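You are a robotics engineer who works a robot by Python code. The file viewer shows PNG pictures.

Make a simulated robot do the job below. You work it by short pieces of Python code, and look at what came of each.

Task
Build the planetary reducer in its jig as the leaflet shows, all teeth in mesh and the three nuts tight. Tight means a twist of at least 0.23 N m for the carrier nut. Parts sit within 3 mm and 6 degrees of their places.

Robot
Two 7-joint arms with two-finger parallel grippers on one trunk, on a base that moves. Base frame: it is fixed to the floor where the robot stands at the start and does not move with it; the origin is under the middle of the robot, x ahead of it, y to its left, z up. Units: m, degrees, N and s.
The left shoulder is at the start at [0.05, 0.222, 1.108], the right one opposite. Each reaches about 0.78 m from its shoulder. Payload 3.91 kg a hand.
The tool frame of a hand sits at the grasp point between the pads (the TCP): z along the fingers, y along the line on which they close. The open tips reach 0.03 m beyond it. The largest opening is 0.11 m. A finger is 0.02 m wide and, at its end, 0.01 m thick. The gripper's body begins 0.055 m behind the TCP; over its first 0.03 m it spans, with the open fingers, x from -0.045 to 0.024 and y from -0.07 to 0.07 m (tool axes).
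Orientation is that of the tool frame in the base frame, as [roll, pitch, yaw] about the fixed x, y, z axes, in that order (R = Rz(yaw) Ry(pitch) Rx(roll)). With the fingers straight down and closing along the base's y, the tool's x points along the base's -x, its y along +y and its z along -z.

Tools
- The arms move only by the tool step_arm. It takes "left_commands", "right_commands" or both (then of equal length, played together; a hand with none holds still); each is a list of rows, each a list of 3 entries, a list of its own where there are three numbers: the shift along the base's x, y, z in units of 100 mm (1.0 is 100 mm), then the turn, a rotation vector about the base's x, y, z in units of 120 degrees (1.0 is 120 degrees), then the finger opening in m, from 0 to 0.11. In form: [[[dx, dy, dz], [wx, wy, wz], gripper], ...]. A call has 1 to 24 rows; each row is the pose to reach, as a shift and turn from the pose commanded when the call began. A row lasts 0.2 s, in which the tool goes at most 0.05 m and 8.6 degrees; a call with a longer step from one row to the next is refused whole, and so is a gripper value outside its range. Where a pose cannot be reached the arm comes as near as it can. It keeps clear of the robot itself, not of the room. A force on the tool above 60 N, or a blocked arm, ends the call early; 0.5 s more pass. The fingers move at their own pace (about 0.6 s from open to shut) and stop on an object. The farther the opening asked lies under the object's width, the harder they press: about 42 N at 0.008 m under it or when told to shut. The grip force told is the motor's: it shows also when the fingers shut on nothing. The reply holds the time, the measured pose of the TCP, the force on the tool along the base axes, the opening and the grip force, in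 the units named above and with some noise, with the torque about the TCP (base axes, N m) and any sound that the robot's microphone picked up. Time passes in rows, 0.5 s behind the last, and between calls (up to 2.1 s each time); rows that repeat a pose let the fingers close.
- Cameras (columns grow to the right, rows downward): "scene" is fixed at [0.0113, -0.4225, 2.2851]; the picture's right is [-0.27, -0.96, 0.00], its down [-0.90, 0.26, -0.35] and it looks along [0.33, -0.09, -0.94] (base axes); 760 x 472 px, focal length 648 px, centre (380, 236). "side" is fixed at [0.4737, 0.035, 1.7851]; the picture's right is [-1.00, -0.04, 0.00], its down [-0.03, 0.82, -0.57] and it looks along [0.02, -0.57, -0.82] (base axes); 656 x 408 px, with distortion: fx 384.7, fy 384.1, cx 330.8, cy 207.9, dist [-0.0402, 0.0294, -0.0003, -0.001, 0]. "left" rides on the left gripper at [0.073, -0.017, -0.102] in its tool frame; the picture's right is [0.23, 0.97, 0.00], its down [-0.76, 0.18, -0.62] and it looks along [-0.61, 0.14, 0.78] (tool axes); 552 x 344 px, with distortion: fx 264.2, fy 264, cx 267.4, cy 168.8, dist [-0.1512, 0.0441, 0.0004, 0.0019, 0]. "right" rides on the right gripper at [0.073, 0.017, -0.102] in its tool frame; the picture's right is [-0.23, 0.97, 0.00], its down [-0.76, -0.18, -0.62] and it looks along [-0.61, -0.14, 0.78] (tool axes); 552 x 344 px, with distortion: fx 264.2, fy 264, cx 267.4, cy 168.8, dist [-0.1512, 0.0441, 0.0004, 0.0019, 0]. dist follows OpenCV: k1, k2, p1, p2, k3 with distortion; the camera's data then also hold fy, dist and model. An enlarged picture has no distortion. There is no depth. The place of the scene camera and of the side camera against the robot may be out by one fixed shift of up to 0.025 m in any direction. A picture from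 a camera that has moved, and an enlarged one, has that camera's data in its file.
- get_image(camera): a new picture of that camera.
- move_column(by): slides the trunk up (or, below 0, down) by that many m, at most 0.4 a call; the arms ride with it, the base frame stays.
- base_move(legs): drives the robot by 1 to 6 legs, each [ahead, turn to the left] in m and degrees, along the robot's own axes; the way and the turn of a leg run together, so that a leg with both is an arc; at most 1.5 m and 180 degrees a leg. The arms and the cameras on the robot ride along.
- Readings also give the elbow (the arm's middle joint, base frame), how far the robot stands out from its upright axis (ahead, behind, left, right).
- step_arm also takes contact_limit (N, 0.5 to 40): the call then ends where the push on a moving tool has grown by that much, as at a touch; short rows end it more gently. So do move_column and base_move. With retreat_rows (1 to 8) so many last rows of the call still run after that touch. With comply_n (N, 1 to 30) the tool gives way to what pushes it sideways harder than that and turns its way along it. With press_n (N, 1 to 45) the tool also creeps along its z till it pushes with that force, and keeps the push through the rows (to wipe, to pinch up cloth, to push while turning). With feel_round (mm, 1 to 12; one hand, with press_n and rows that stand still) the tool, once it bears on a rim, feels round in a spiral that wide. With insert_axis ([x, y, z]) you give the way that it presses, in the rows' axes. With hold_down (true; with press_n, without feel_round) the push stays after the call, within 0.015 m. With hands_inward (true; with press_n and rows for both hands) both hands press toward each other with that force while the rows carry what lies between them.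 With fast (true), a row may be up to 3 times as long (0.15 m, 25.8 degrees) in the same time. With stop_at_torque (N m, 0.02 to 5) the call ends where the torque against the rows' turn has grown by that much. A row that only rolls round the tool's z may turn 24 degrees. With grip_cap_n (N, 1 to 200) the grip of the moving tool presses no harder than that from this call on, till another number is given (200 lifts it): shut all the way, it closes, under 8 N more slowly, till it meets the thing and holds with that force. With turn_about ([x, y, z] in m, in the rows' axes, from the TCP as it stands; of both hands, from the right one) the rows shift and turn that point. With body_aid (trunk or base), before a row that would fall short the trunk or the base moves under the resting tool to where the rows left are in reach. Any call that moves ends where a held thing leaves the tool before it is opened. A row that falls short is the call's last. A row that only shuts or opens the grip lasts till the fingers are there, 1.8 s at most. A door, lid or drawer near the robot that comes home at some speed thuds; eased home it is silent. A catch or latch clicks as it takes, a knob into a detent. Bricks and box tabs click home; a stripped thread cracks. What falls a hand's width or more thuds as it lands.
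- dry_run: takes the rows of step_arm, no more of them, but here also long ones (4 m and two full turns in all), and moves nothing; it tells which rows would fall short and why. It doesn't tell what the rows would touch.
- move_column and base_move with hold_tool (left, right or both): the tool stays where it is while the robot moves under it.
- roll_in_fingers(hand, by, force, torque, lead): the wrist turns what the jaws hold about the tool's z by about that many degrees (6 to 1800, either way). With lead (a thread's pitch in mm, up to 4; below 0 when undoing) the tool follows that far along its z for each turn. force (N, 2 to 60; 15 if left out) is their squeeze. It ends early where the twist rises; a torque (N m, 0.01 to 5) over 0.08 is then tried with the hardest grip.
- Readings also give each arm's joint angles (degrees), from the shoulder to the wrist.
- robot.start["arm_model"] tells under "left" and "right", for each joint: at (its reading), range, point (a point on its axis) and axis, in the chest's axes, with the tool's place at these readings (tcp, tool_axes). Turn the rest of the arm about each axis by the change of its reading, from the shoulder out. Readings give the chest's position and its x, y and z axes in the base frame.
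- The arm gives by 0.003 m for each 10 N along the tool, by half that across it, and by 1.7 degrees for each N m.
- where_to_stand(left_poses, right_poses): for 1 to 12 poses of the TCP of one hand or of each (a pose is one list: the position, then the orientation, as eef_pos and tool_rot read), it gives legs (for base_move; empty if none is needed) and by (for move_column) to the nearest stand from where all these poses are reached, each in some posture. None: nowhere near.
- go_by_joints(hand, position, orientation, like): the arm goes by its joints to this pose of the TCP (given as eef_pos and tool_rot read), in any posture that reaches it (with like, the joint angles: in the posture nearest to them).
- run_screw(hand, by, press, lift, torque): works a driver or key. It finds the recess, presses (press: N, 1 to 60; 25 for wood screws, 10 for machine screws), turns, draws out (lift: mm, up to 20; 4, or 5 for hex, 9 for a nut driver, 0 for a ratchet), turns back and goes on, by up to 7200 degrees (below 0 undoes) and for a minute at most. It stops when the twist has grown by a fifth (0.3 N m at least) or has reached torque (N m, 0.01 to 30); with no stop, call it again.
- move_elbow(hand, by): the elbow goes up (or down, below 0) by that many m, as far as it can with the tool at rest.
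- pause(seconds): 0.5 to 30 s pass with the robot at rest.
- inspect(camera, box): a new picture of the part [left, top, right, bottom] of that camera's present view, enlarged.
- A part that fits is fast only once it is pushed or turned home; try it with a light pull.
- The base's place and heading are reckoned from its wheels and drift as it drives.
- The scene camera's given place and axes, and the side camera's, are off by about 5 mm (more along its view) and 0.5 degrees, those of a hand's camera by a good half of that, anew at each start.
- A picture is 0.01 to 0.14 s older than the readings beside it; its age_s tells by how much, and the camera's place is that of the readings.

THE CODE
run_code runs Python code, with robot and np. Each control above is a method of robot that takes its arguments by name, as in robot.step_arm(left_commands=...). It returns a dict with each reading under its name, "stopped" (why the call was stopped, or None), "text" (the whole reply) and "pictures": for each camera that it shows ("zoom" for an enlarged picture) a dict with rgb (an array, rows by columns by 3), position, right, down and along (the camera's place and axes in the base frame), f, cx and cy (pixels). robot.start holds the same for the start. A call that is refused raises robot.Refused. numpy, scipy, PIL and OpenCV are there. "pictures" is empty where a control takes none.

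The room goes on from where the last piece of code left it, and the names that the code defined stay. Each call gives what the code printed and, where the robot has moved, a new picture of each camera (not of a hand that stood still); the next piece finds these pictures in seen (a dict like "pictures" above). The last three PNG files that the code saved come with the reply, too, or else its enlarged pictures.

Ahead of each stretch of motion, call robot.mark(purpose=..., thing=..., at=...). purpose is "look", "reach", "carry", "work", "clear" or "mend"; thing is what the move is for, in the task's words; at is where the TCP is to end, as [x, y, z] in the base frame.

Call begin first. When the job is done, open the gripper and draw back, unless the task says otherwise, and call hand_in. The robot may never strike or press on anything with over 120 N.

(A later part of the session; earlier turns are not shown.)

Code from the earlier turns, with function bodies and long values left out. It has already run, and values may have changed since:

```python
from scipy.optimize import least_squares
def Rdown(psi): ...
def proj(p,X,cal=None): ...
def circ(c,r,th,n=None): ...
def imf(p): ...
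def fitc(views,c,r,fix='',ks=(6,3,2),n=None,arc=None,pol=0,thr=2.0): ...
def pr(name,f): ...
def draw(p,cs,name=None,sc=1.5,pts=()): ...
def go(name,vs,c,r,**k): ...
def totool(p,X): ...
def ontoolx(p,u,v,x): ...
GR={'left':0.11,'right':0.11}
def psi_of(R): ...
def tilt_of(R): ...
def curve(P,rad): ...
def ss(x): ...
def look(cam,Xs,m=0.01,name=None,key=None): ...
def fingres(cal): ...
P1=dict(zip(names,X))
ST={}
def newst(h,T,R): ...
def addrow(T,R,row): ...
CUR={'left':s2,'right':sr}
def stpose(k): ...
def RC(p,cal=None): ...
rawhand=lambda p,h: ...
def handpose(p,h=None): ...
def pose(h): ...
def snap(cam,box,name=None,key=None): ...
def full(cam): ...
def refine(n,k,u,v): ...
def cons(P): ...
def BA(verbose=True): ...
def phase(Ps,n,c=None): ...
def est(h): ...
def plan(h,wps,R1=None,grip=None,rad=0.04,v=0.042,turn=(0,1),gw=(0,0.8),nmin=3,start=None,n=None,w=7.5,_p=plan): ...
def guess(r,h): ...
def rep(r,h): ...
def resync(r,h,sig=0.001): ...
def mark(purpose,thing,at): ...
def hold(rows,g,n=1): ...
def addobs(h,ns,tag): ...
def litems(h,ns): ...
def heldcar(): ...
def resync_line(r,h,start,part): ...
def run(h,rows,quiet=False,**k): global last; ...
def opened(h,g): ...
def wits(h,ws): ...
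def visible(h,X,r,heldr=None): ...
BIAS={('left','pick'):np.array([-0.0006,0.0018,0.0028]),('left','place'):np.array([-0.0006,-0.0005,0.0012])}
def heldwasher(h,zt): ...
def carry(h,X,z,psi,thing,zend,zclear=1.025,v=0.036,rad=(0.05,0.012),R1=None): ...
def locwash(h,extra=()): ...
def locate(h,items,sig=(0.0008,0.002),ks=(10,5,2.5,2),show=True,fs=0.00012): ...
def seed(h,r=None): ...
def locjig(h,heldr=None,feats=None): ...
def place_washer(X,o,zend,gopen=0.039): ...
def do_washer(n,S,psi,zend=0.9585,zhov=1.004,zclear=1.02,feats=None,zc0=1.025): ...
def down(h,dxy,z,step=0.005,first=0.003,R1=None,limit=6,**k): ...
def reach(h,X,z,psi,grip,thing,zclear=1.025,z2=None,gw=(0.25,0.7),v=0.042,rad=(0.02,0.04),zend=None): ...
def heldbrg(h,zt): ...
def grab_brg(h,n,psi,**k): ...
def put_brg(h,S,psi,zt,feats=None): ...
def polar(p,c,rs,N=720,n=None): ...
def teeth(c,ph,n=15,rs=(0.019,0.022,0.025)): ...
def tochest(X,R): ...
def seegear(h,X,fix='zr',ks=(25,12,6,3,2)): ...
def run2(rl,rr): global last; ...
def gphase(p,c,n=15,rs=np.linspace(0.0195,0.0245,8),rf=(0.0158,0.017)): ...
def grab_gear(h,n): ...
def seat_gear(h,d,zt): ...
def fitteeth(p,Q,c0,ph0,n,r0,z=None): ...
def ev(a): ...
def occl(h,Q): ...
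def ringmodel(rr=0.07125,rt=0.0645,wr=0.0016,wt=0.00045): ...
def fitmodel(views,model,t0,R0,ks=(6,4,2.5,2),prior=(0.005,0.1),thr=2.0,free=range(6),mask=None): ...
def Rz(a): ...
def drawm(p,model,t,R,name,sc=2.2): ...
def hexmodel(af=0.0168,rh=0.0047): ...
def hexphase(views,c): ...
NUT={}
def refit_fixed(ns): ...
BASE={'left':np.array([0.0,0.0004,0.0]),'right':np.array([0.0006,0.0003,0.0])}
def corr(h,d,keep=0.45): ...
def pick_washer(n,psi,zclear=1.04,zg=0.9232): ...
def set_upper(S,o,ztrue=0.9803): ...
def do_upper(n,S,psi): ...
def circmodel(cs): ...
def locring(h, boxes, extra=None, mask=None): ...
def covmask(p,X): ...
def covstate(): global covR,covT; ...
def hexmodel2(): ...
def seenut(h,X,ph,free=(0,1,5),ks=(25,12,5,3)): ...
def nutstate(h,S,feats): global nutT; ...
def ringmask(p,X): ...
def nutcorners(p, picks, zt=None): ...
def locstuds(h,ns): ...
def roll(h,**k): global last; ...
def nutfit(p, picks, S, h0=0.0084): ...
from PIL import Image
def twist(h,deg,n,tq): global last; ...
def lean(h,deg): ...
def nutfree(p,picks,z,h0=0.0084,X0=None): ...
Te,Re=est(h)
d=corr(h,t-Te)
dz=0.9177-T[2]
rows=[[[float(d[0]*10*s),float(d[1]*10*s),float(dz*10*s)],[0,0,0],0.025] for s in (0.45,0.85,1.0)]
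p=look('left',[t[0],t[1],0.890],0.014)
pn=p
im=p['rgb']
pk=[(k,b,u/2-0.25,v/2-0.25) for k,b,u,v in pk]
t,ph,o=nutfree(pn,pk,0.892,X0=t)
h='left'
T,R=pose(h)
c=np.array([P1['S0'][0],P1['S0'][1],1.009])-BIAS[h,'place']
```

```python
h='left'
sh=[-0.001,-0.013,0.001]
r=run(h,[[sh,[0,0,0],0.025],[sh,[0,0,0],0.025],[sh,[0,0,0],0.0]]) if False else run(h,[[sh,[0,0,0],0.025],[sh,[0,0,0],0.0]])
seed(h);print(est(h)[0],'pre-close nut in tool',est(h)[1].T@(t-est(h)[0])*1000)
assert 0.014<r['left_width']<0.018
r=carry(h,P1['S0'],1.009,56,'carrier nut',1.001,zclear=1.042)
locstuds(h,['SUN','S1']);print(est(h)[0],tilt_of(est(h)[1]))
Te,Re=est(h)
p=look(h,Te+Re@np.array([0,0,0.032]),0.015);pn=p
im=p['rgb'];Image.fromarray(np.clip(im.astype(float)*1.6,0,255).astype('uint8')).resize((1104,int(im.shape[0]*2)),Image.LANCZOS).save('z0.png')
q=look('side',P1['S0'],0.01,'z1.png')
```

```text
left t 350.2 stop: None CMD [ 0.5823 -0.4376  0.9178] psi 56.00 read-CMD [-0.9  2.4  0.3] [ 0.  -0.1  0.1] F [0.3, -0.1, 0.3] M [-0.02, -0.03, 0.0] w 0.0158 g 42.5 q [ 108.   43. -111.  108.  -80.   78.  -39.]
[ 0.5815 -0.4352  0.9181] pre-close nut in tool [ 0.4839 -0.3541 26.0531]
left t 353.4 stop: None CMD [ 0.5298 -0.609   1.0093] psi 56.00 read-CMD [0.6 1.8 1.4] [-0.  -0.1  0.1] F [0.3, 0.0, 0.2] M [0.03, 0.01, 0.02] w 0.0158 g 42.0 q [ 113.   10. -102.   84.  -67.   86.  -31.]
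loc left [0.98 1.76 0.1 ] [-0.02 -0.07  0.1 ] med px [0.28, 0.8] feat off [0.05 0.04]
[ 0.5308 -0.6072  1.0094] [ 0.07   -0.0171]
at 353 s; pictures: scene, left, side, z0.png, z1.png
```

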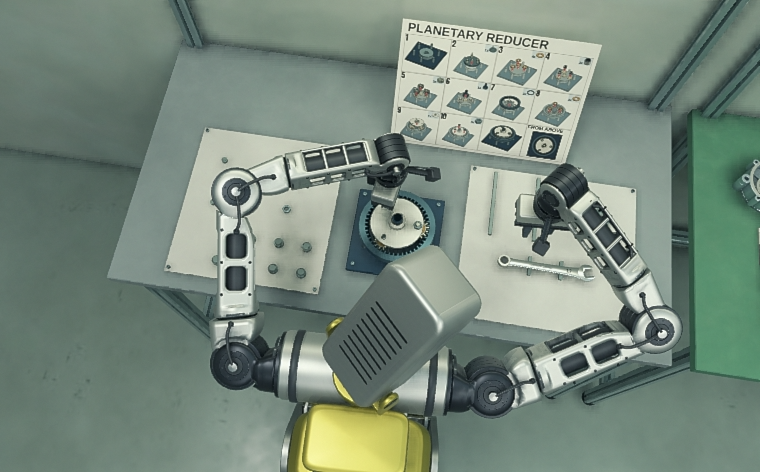

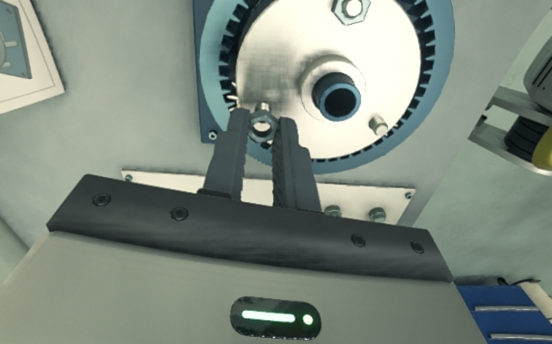

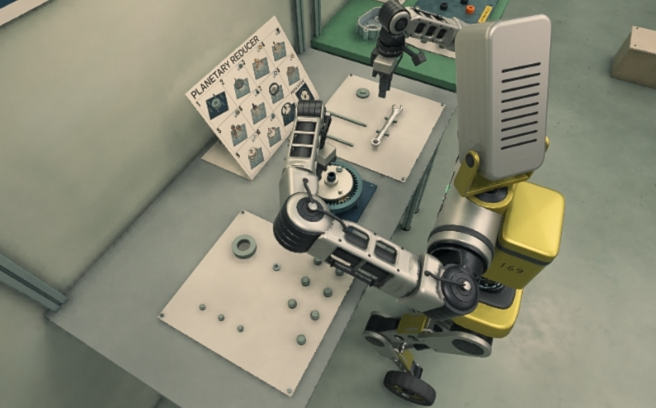

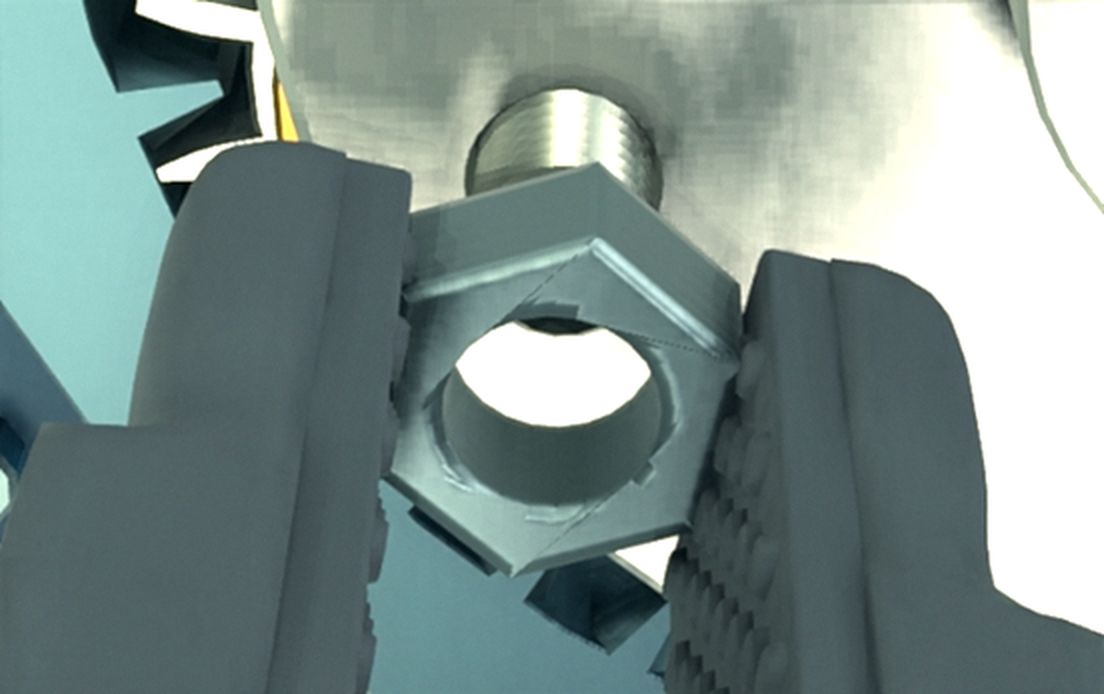

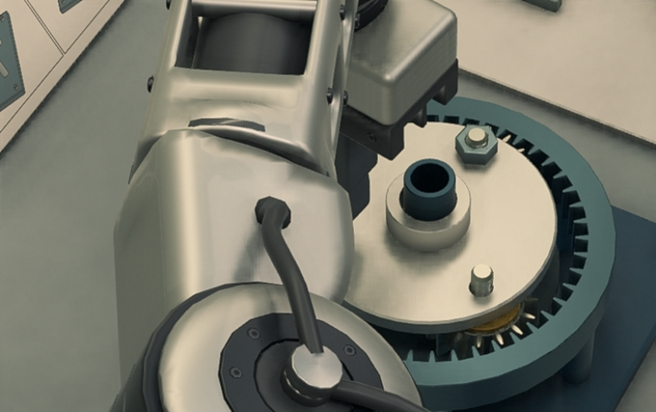

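```python
locstuds(h,['SUN','S1','S2']);Te,Re=est(h);print(Te)
pk=[(0,0,594,238),(0,1,598,162),(60,0,738,362),(60,1,738,286),(120,0,692,528),(180,0,512,577),(240,0,384,476),(300,0,403,293)]
pk=[(k,b,u/2-0.25,v/2-0.25) for k,b,u,v in pk]
o=nutcorners(pn,pk);o=nutcorners(pn,pk,0.0261)
N=Te+Re@o;d=P1['S0']-N;print('nut',N,'d',d*1000,'corr',corr(h,d)*1000)
im=Image.fromarray(np.clip(pn['rgb'].astype(float)*1.6,0,255).astype('uint8')).resize((1104,694),Image.LANCZOS)
from PIL import ImageDraw
dr=ImageDraw.Draw(im)
for z,rr in((0.9603,0.005),(0.9700,0.005),(0.9713,0.004)):
    for u,v in proj(pn,circ(np.r_[P1['S0'][:2],z],rr,np.linspace(0,6.28,40))): dr.ellipse([2*u-1,2*v-1,2*u+2,2*v+2],fill='red')
im.save('z0.png')
```

```text
loc left [1.3  0.9  1.39] [-0.03 -0.11  0.36] med px [0.1, 0.94, 0.06] feat off [0.23 0.1  0.3 ]
[ 0.5311 -0.6081  1.0107]
[-1.85  0.53 29.65  9.33] -1.0 6.1
[ 0.16  0.1  26.    8.85] -1.1 8.8
nut [ 0.531  -0.6082  0.9846] d [ -0.8808  -0.2082 -13.253 ] corr [ -0.1638   0.0652 -12.4892]
at 353 s; pictures: z0.png
```

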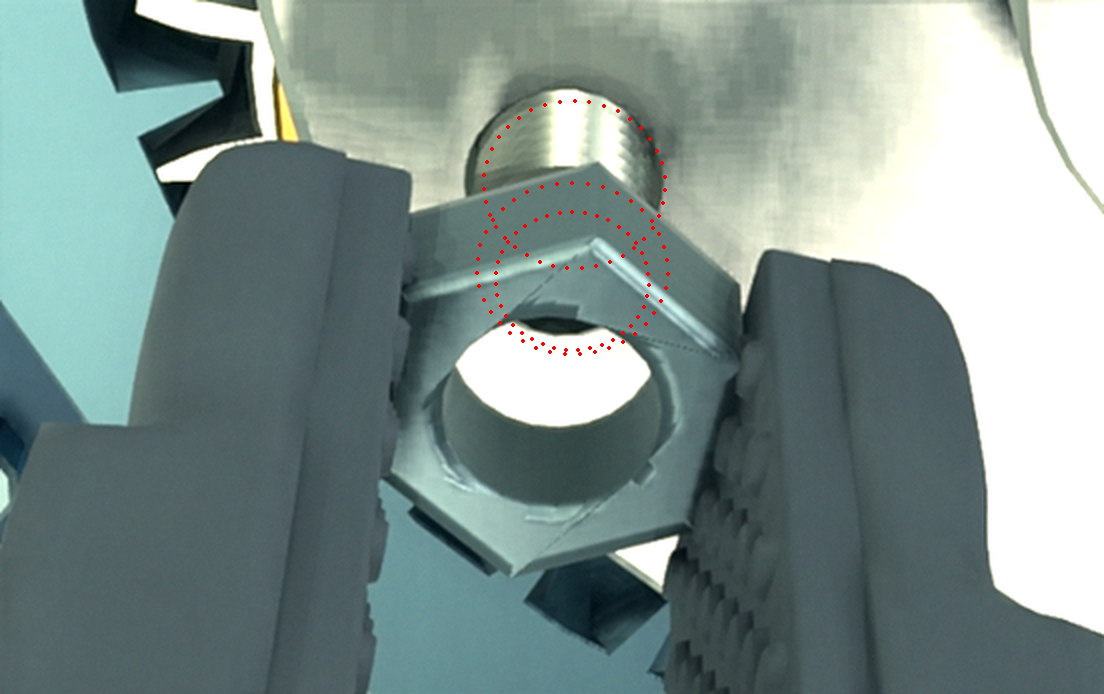

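```python
r=down(h,[-0.0003,-0.0009],0.9985,step=0.003,first=0.002,limit=4)
locstuds(h,['SUN','S1']);Te,Re=est(h);print(Te)
p=look(h,Te+Re@np.array([0,0,0.030]),0.015);pn=p
im=Image.fromarray(np.clip(pn['rgb'].astype(float)*1.6,0,255).astype('uint8')).resize((1104,694),Image.LANCZOS)
im.save('z0.png')
```

```text
left t 355.0 stop: stopped in row 4 (left hand): the force on the tool changed by as much as was asked; the commanded pose now lies on the row's line, as far along as the tool got CMD [ 0.5295 -0.6099  1.0003] psi 56.00 read-CMD [0.3 1.8 0. ] [-0.1 -0.1  0.1] F [0.6, 0.6, -0.2] M [-0.02, 0.02, -0.02] w 0.0158 g 42.0 q [ 112.   10. -102.   84.  -68.   85.  -31.]
   > stopped in row 4 (left hand): the force on the tool changed by as much as was asked; the commanded pose now lies on the row's line, as far along as the tool got
loc left [ 0.65  1.8  -0.67] [-0.08 -0.06  0.14] med px [0.22, 0.94] feat off [0.12 0.12]
[ 0.5302 -0.6081  0.9996]
at 355 s; pictures: scene, left, side, z0.png
```

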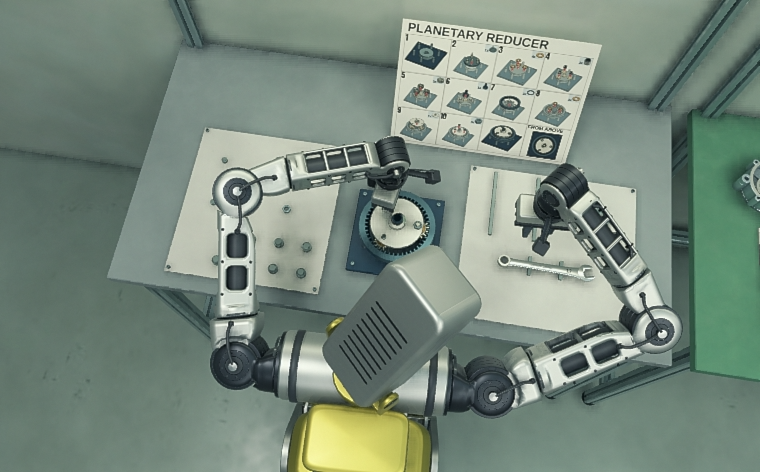

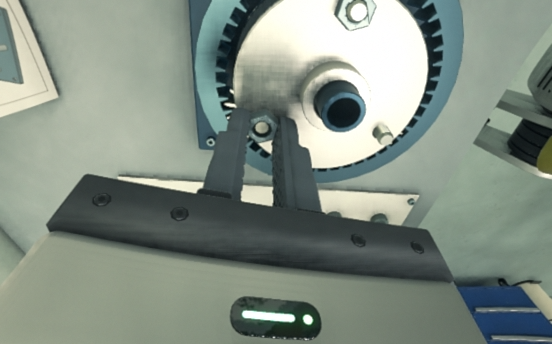

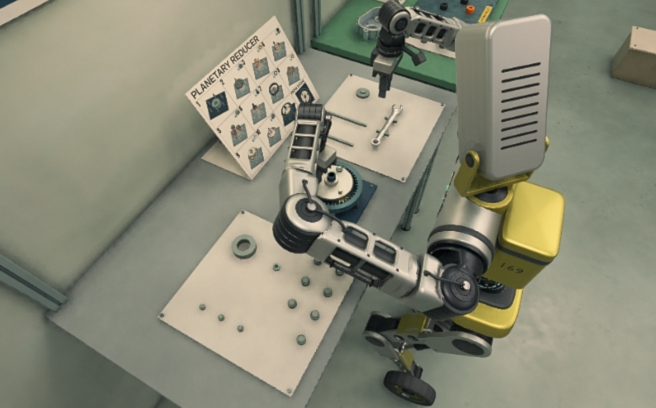

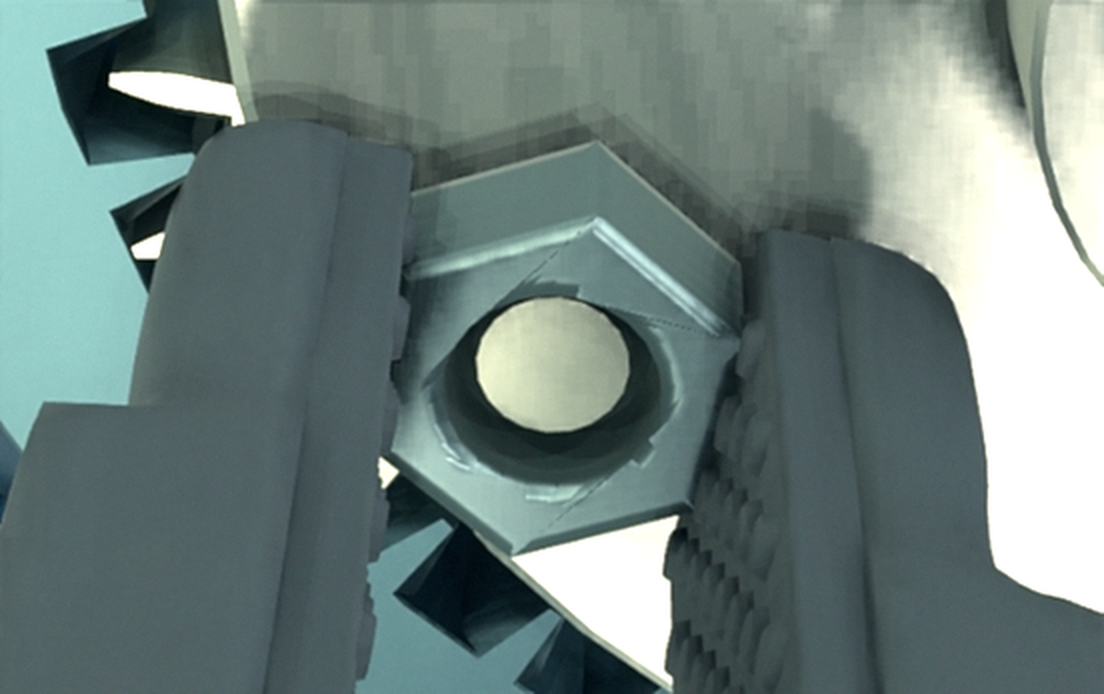

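```python
mark('work','carrier nut',[0.5301,-0.6084,0.995])
r=roll('left',by=1200,force=20,torque=0.32,lead=1.5)
def shownut(h,S,name='z0.png'):
    p=look(h,S-[0,0,0.004],0.015)
    Image.fromarray(np.clip(p['rgb'].astype(float)*1.6,0,255).astype('uint8')).resize((1104,694),Image.LANCZOS).save(name);return p
pn=shownut('left',P1['S0'])
```

```text
left t 419.7 stop: None CMD [ 0.5289 -0.6086  0.9946] psi -64.44 read-CMD [0. 0. 0.] [0. 0. 0.] F [0.5, 0.3, -0.2] M [0.02, 0.0, -0.02] w 0.0265 g 0.0 q [  94.   10.  -80.   84.  -86.  101. -148.]
   > fingers rolled: 1200.0
   > strokes: 8
at 420 s; pictures: scene, left, side, z0.png
```

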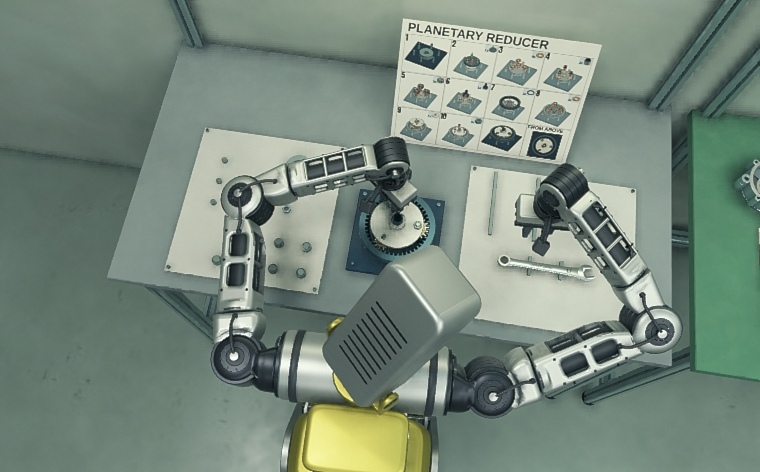

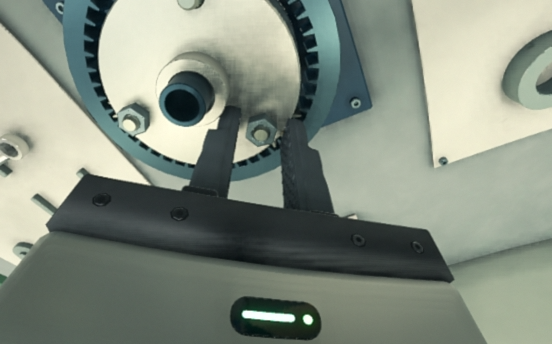

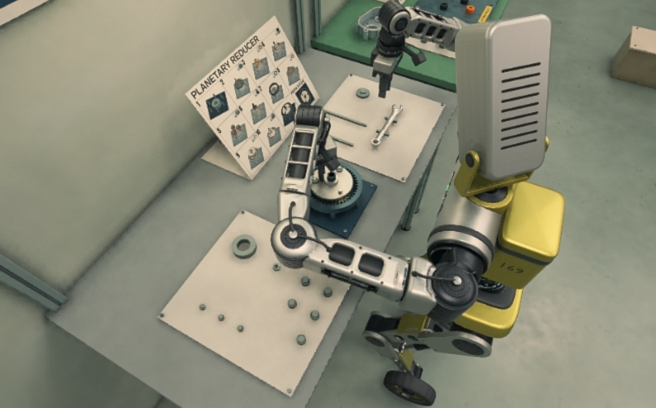

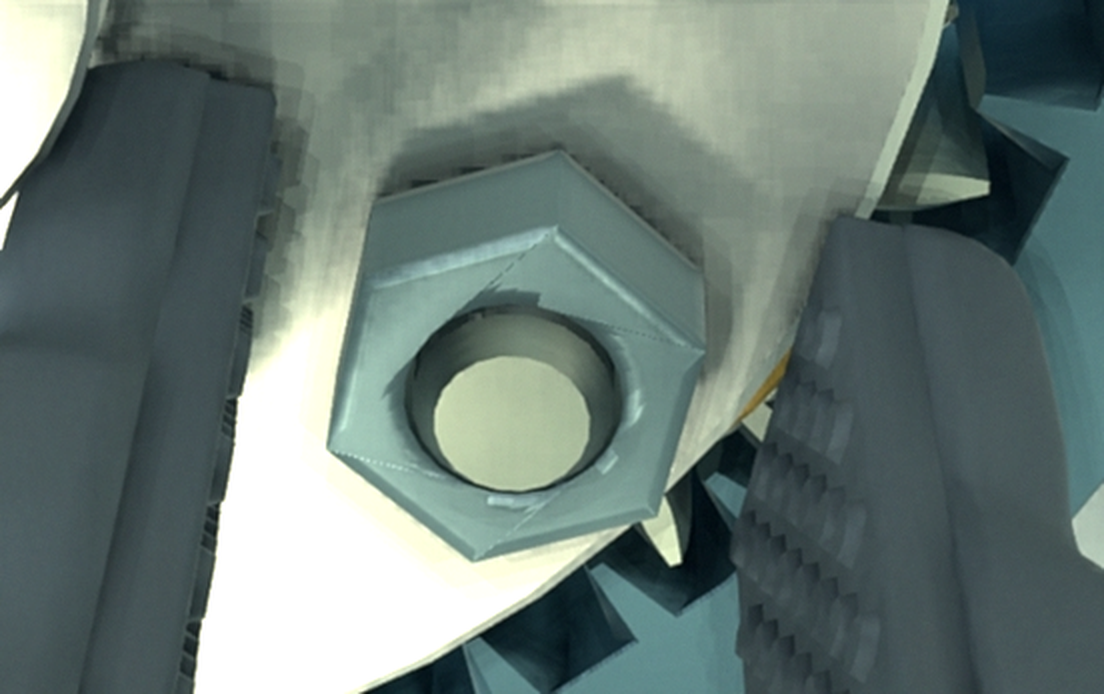

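```python
locstuds(h,['SUN','S0','S2']);Te,Re=est(h);print(Te,psi_of(Re),tilt_of(Re))
pk=[(0,0,556,227),(0,1,562,150),(-1,0,704,353),(-1,1,702,270),(-2,0,656,515),(-3,0,476,562),(-4,0,327,449),(-5,0,364,282),(-5,1,372,202)]
pk=[(k,b,u/2-0.25,v/2-0.25) for k,b,u,v in pk]
x=nutfit(pn,pk,P1['S0']);print(proj(pn,P1['S0'])*2)
print('flat normal', (x[1]+30)%60, 'finger axis',(psi_of(Re)+90)%60)
```

```text
loc left [1.11 1.48 0.06] [-0.11  0.2   0.41] med px [0.15, 0.11, 0.08] feat off [0.07 0.31 0.33]
[ 0.53   -0.6071  0.9947] -64.029356425541 [-0.9738 -0.1428]
nut top 0.9698 corner angle 116.4 [-0.03 -0.1 ] [0.6 1.8 0.8 1.2 1.5 2.1 1.2 2.5 1.6 0.4 0.9 0.4 0.5 0.1 1.5 2.4 0.3 1.5 0.3 1. ]
[[513.985  419.6981]]
flat normal 26.434000747866122 finger axis 25.970643574459004
at 420 s; pictures: 1138_zoom.png, 1140_zoom.png, 1142_zoom.png
```

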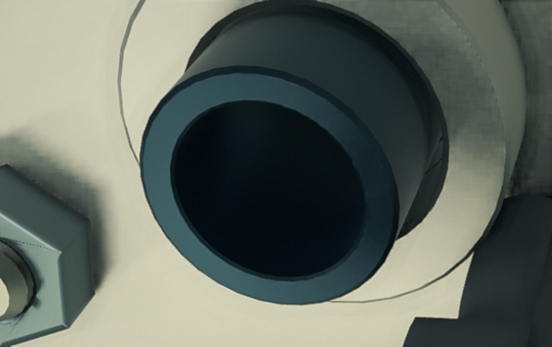

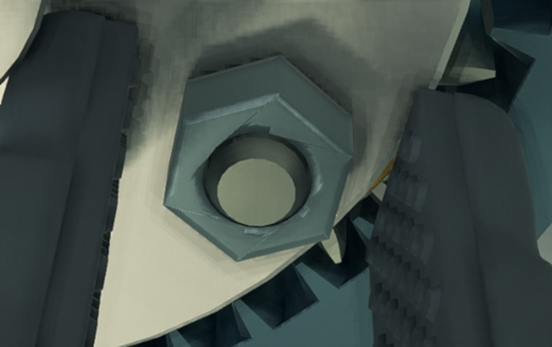

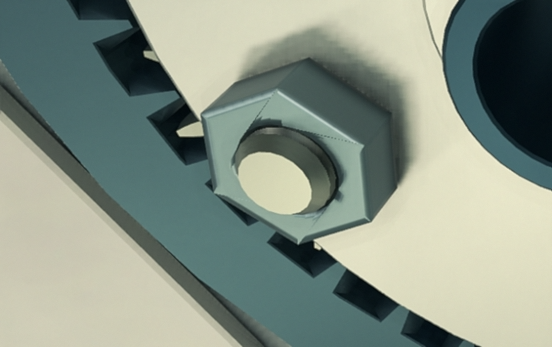

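```python
r=roll('left',by=480,force=20,torque=0.32,lead=0.5)
print(r['text'][-400:])
pn=shownut('left',P1['S0'])
```

```text
left t 456.0 stop: the twist at the wrist rose to the torque asked for CMD [ 0.5284 -0.6094  0.9935] psi 93.26 read-CMD [0. 0. 0.] [0. 0. 0.] F [-0.1, -0.3, 0.7] M [-0.02, 0.01, -0.01] w 0.0264 g 0.1 q [ 96.  11. -83.  84. -85.  99.  10.]
   > fingers rolled: 259.0
   > strokes: 5
   > stopped: the twist at the wrist rose to the torque asked for
1.3, -114.4, 48.8]
right_elbow: [0.1043, -0.9475, 1.1641]
trunk travel left (down, up): [-0.344, 0.138]
robot x, y, heading: [0.1264, -0.4341, -22.5]
stands out: [0.512, 0.293, 0.317, 0.549]
chest position: [0.126, -0.4316, 1.1023]
chest axes: [[0.924, -0.3825, 0.0], [0.3825, 0.924, 0.0], [0.0, 0.0, 1.0]]
fingers rolled: 259.0
strokes: 5
stopped: the twist at the wrist rose to the torque asked for
at 456 s; pictures: scene, left, side, z0.png
```

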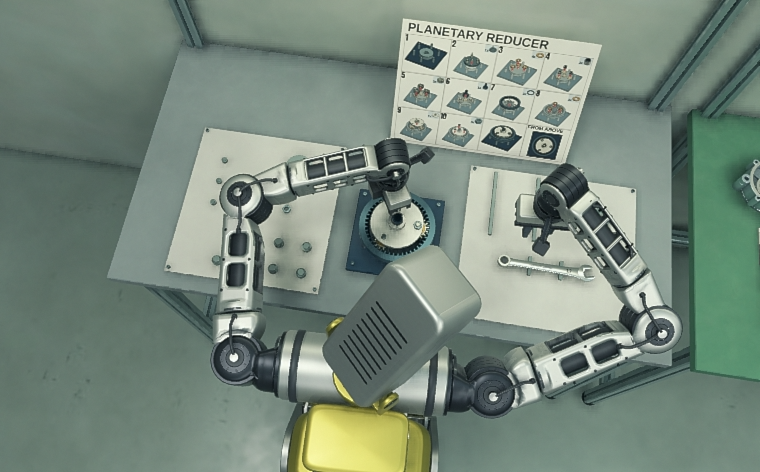

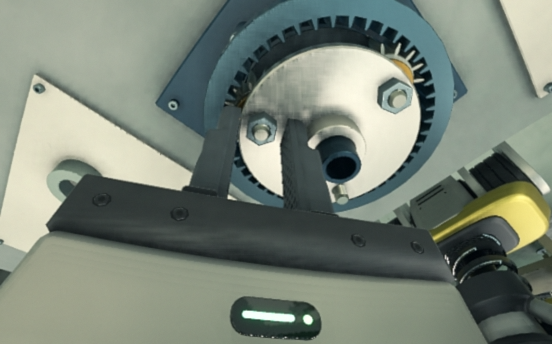

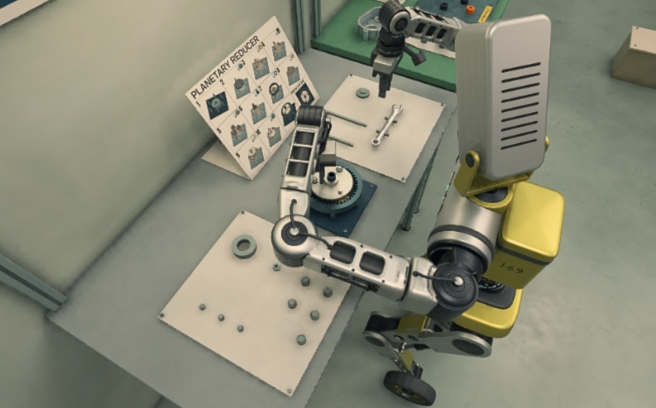

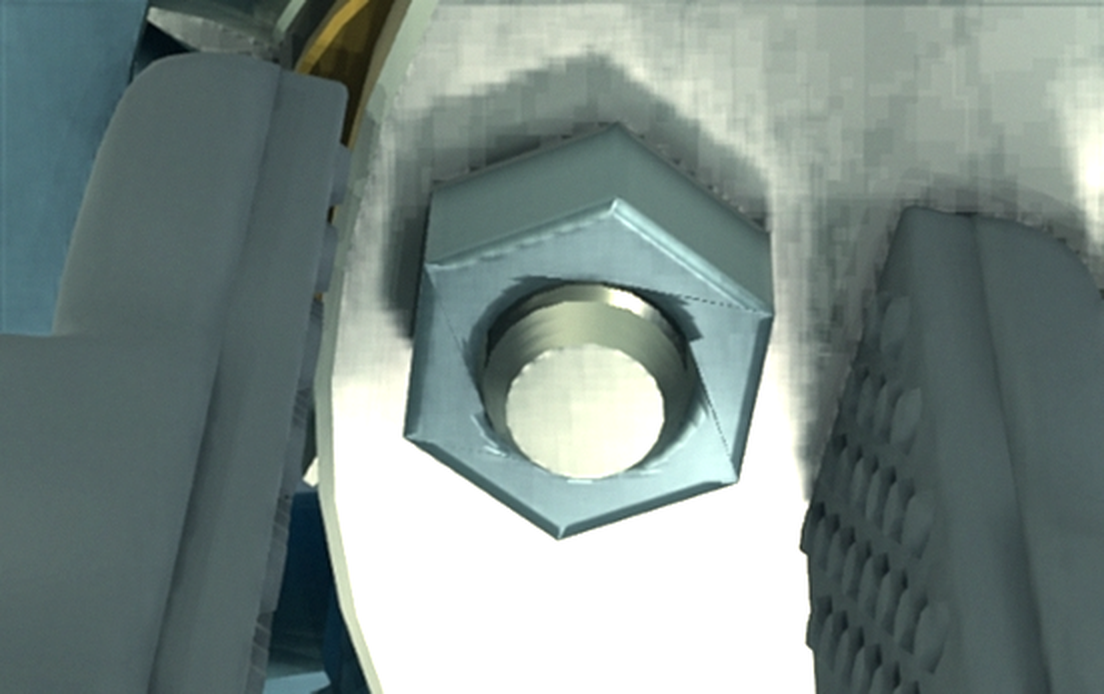

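```python
locstuds(h,['SUN','S0','S2']);Te,Re=est(h);print(Te,psi_of(Re),tilt_of(Re))
pk=[(0,0,616,199),(0,1,619,123),(-1,0,774,315),(-1,1,770,232),(-2,0,738,484),(-3,0,559,540),(-4,0,404,436),(-5,0,425,265),(-5,1,432,187)]
pk=[(k,b,u/2-0.25,v/2-0.25) for k,b,u,v in pk]
x=nutfit(pn,pk,P1['S0']);print(proj(pn,P1['S0'])*2)
print('flat normal', (x[1]+30)%60, 'finger axis',(psi_of(Re)+90)%60)
p3=shownut('left',P1['S2'],'z0.png');print(proj(p3,P1['S2'])*2)
for ps in (76.5,16.5):
    T,R=pose(h);c=np.r_[NUT['nut1'][0][:2],0.932]
    rw=plan(h,[[T[0],T[1],1.045],[c[0],c[1],1.01],c],Rdown(ps),rad=[0.02,0.04],v=0.042)
    print(len(rw),robot.dry_run(left_commands=rw)['text'][:200])
```

```text
loc left [ 1.43  0.32 -0.42] [ 0.09 -0.1   0.15] med px [0.19, 0.14, 0.86] feat off [0.37 0.27 0.1 ]
[ 0.5299 -0.6091  0.9931] 93.4089130290396 [-0.0009  0.2717]
nut top 0.9681 corner angle 277.5 [-0.15 -0.01] [0.1 1.3 0.8 0.4 0.7 1.3 0.5 2.7 0.9 0.9 0.6 0.2 1.3 0.3 0.7 1.1 0.1 0.9 1.5 0.1]
[[580.7818 415.109 ]]
flat normal 7.531332867398419 finger axis 3.4089130290395815
[[563.3717 411.8735]]
13 every row is in reach
16 every row is in reach
at 456 s; pictures: scene, side, z0.png
```

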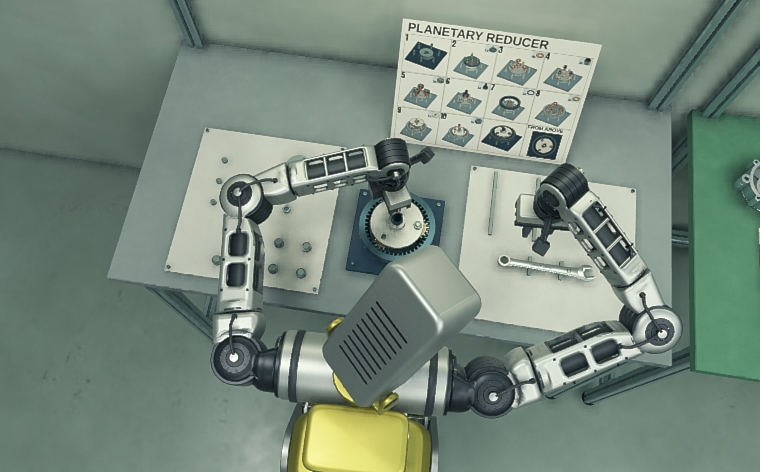

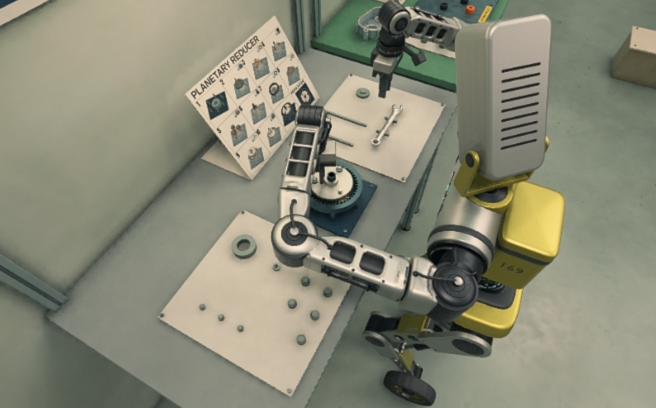

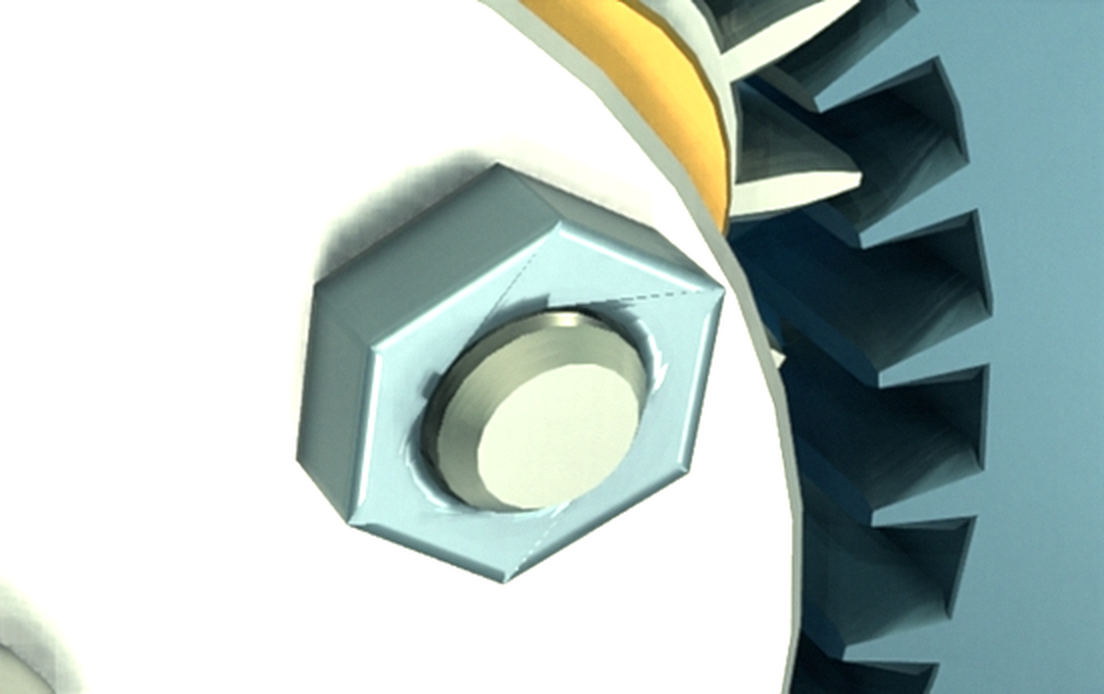

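```python
h='left'
r=reach(h,NUT['nut1'][0],0.932,76.5,GR[h],'carrier nut',zclear=1.045,z2=1.015,zend=0.918)
seed(h)
p=look('left',NUT['nut1'][0]-[0,0,0.002],0.014);pn=p
Image.fromarray(np.clip(p['rgb'].astype(float)*1.6,0,255).astype('uint8')).resize((1104,694),Image.LANCZOS).save('z0.png')
q=look('side',P1['C'],0.04,'z1.png')
```

```text
left t 459.2 stop: None CMD [ 0.6162 -0.3885  0.932 ] psi 76.50 read-CMD [-0.3  0.8 -0.5] [ 0.1  0.1 -0. ] F [-0.2, -0.1, -0.2] M [-0.03, 0.0, -0.03] w 0.0264 g 0.0 q [ 89.  52. -86. 106. -89.  94. -28.]
at 459 s; pictures: scene, left, side, z0.png, z1.png
```

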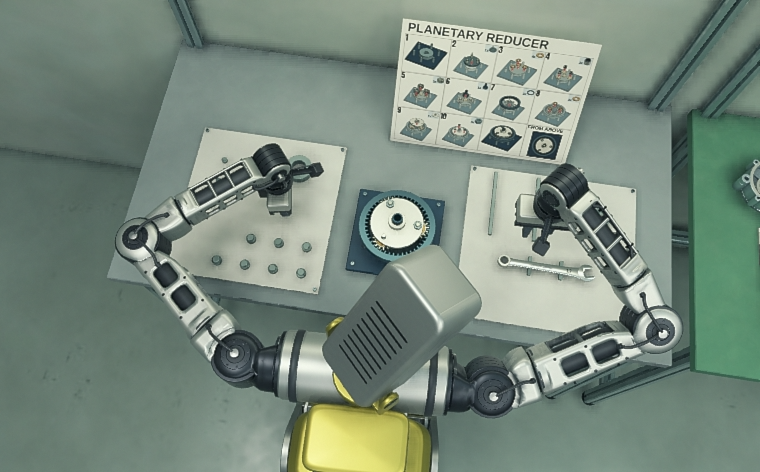

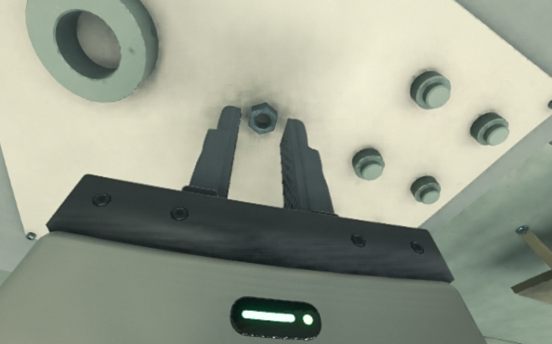

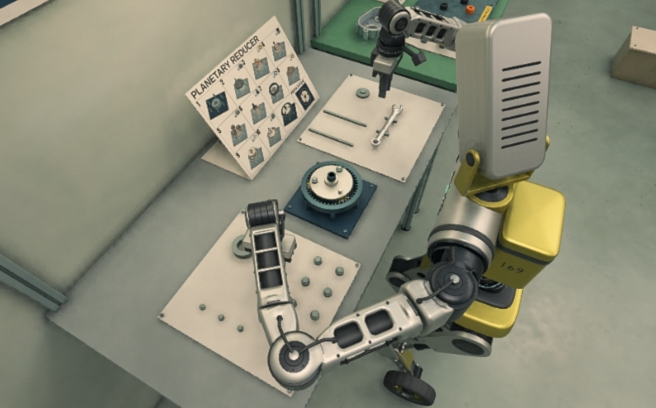

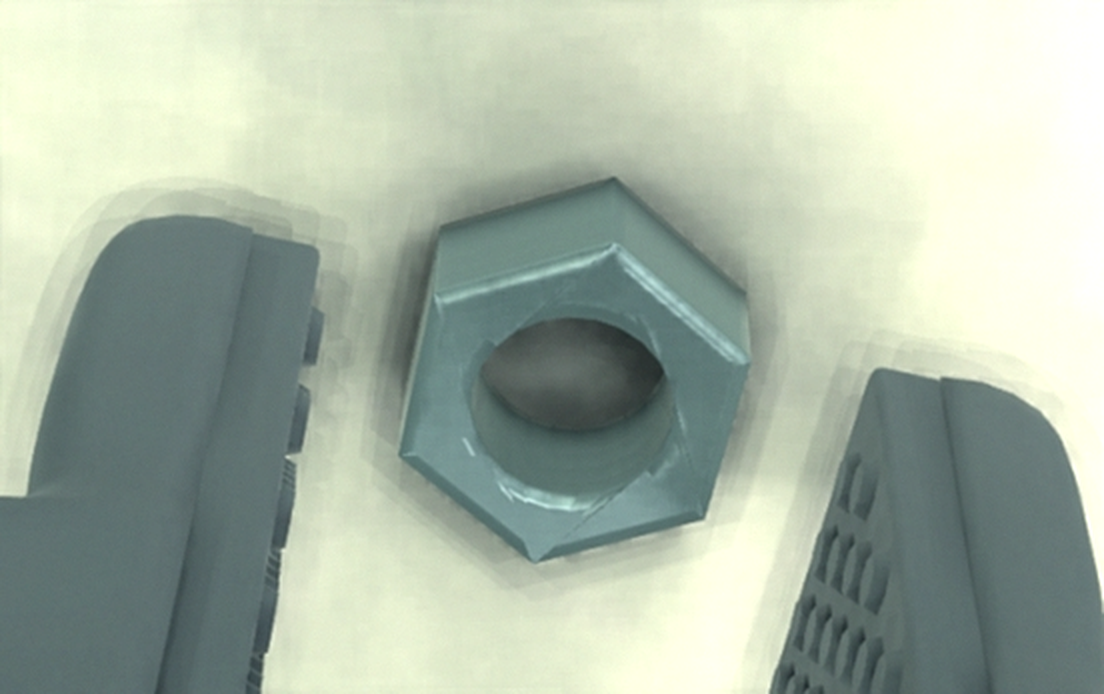

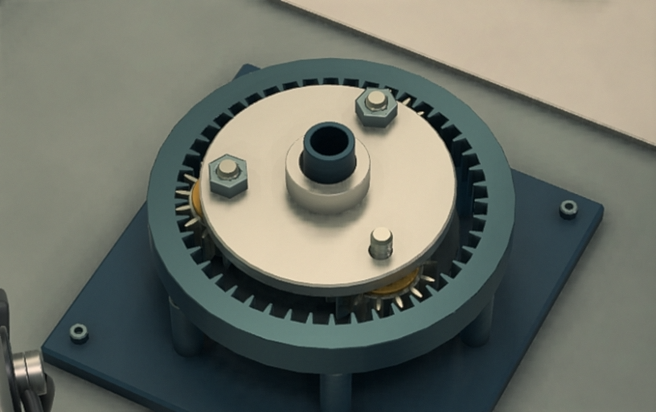

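```python
pk=[(0,0,538,563),(1,0,704,520),(2,0,750,365),(3,0,614,243),(4,0,434,295),(5,0,398,456),(3,1,615,177),(4,1,440,227),(2,1,746,292)]
pk=[(k,b,u/2-0.25,v/2-0.25) for k,b,u,v in pk]
t,ph,o=nutfree(pn,pk,0.892,X0=NUT['nut1'][0])
Te,Re=est(h);print(Te,psi_of(Re),(t-Te)*1000,corr(h,t-Te)*1000)
OLD={n:P1[n].copy() for n in('S0','S1','S2','SUN')}
pa,pb=refit_fixed(['S0','S1','S2','SUN'])
```

```text
nut [ 0.6154 -0.3863  0.892 ] flat normal 46.5 in tool [-1.2444  0.6742 39.504 ] res 2.0
[ 0.6158 -0.3877  0.9315] 76.49280242791569 [ -0.4115   1.4068 -39.5022] [ -0.5874   1.6417 -39.776 ]
S0 [ 0.05 -1.38  0.  ] 180 180
S1 [0.87 0.15 0.  ] 179 179
S2 [-0.8   0.03  0.  ] 171 173
SUN [ 0.02 -0.42  0.  ] 180 180
at 459 s; pictures: 1171_zoom.png, 1173_zoom.png
```

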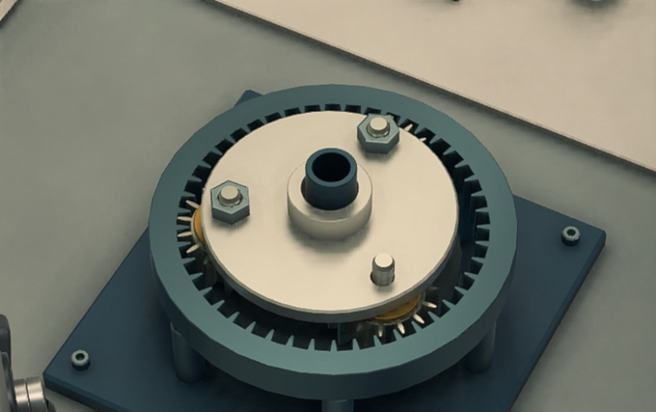

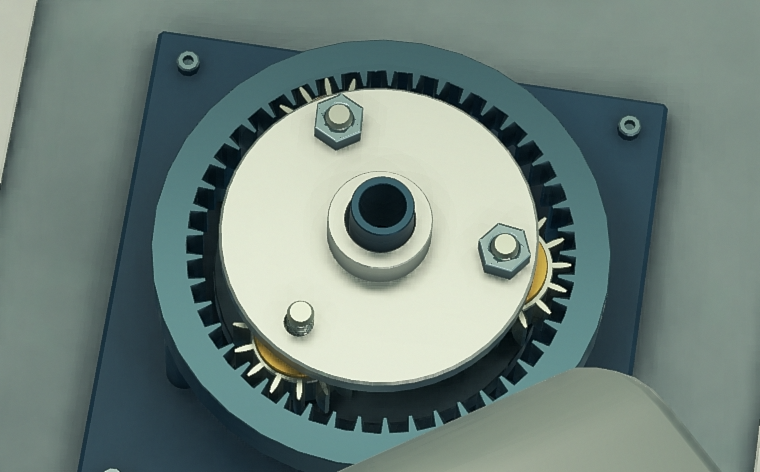

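```python
T,R=pose(h);d=np.array([-0.0005,0.0015]);dz=0.9183-T[2]
mark('reach','carrier nut',[t[0],t[1],0.918])
rows=[[[float(d[0]*10*a),float(d[1]*10*a),float(dz*10*s)],[0,0,0],GR[h]] for a,s in ((0.8,0.45),(1,0.85),(1,1.0))]
r=run(h,rows);seed(h)
p=look('left',[t[0],t[1],0.890],0.014);pn=p
Image.fromarray(np.clip(p['rgb'].astype(float)*1.6,0,255).astype('uint8')).resize((1104,694),Image.LANCZOS).save('z0.png')
print(proj(p,[t+ev(ph+30+60*k)*0.009815-[0,0,0.0003] for k in range(6)])*2,est(h)[0])
```

```text
left t 460.0 stop: None CMD [ 0.6157 -0.387   0.9183] psi 76.50 read-CMD [-0.5  0.7  0.2] [0.1 0.2 0. ] F [-0.1, -0.2, -1.1] M [0.0, -0.02, 0.02] w 0.0264 g 0.0 q [ 88.  53. -86. 106. -91.  92. -28.]
[[516.5207 545.9358]
 [701.6972 498.5573]
 [750.9399 331.5158]
 [602.767  206.0757]
 [406.0223 260.1437]
 [369.3281 432.6384]] [ 0.6152 -0.3863  0.9185]
at 460 s; pictures: scene, left, side, z0.png
```

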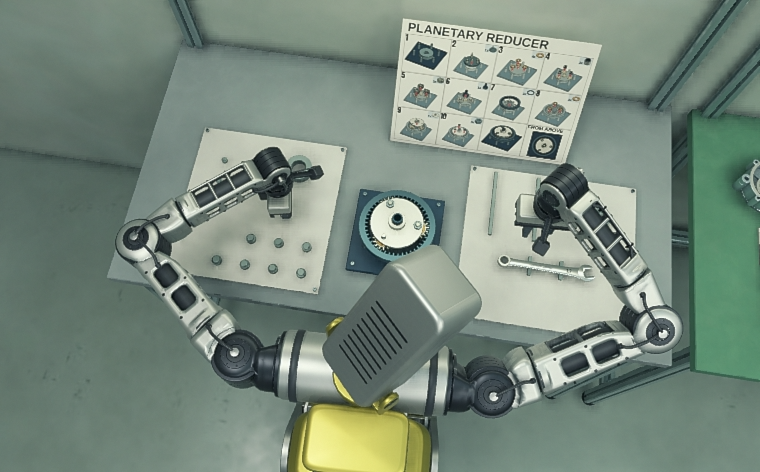

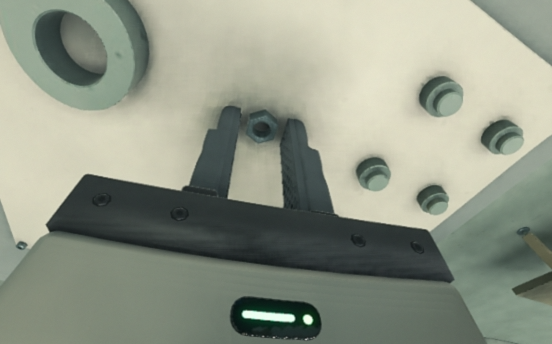

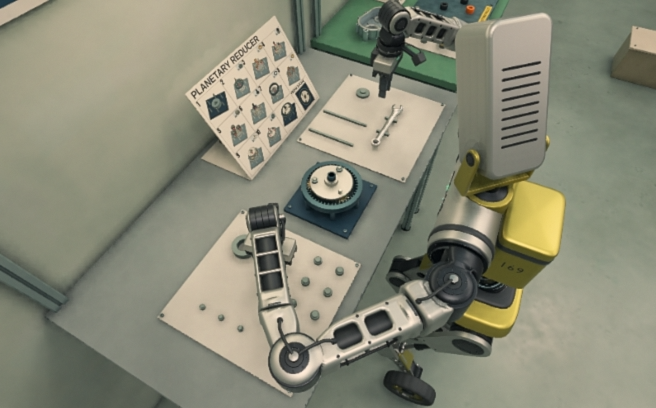

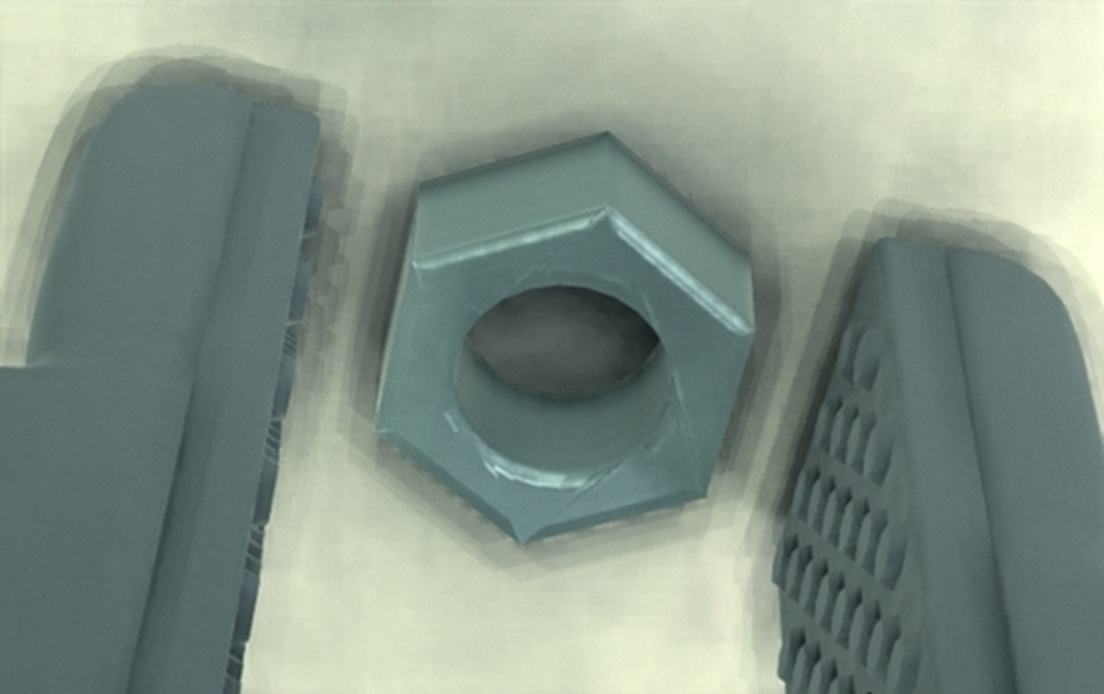

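```python
pk=[(0,0,522,545),(1,0,706,496),(2,0,754,333),(3,0,607,206),(4,0,412,262),(5,0,375,431),(3,1,608,131),(4,1,418,184),(2,1,751,256)]
pk=[(k,b,u/2-0.25,v/2-0.25) for k,b,u,v in pk]
t,ph,o=nutfree(pn,pk,0.892,X0=t);oN=o.copy()
r=run(h,opened(h,0.0));assert 0.014<r['left_width']<0.018
r=carry(h,P1['S1'],1.009,76.5,'carrier nut',1.001,zclear=1.042)
locstuds(h,['SUN','S0']);print(est(h)[0],tilt_of(est(h)[1]))
Te,Re=est(h)
def overlay(h,S):
    Te,Re=est(h);p=look(h,Te+Re@np.array([0,0,0.032]),0.015)
    im=Image.fromarray(np.clip(p['rgb'].astype(float)*1.4,0,255).astype('uint8')).resize((1104,694),Image.LANCZOS);dr=ImageDraw.Draw(im)
    for z,rr in((0.9603,0.005),(0.9695,0.005)):
        for u,v in proj(p,circ(np.r_[S[:2],z],rr,np.linspace(0,6.28,30))): dr.ellipse([2*u-1,2*v-1,2*u+2,2*v+2],fill='red')
    for u,v in proj(p,[Te+Re@(np.array([oN[0],0,oN[2]+0.0003])+ev(60*k)*0.009815) for k in range(6)]): dr.ellipse([2*u-2,2*v-2,2*u+3,2*v+3],fill='yellow')
    im.save('z0.png');return p
pn=overlay(h,P1['S1'])
N=Te+Re@np.array([oN[0],0,oN[2]]);d=P1['S1']-N;print('nut',N,'d',d*1000,'corr',corr(h,d)*1000)
```

```text
nut [ 0.6152 -0.3863  0.892 ] flat normal 46.5 in tool [ 0.0359 -0.0769 26.4955] res 1.3
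left t 460.6 stop: None CMD [ 0.6157 -0.387   0.9183] psi 76.50 read-CMD [0.  0.7 0.2] [0.1 0.2 0. ] F [0.5, -0.4, 0.1] M [-0.01, -0.01, 0.01] w 0.0158 g 41.9 q [ 88.  53. -86. 106. -91.  92. -28.]
left t 464.5 stop: None CMD [ 0.4604 -0.575   1.0093] psi 76.50 read-CMD [-0.2  0.   0.8] [ 0.1  0.2 -0.1] F [0.1, -0.5, 0.7] M [0.0, -0.01, 0.02] w 0.0158 g 42.2 q [104.  15. -86. 102. -75.  94.   7.]
loc left [ 1.02 -0.94  0.8 ] [ 0.06  0.11 -0.12] med px [0.38, 0.08] feat off [0.11 0.12]
[ 0.4614 -0.5759  1.0101] [-0.1146  0.0648]
nut [ 0.4614 -0.5759  0.9836] d [ -0.6619   1.5421 -12.3851] corr [ -0.099    0.8067 -11.9437]
at 464 s; pictures: scene, left, side, z0.png
```

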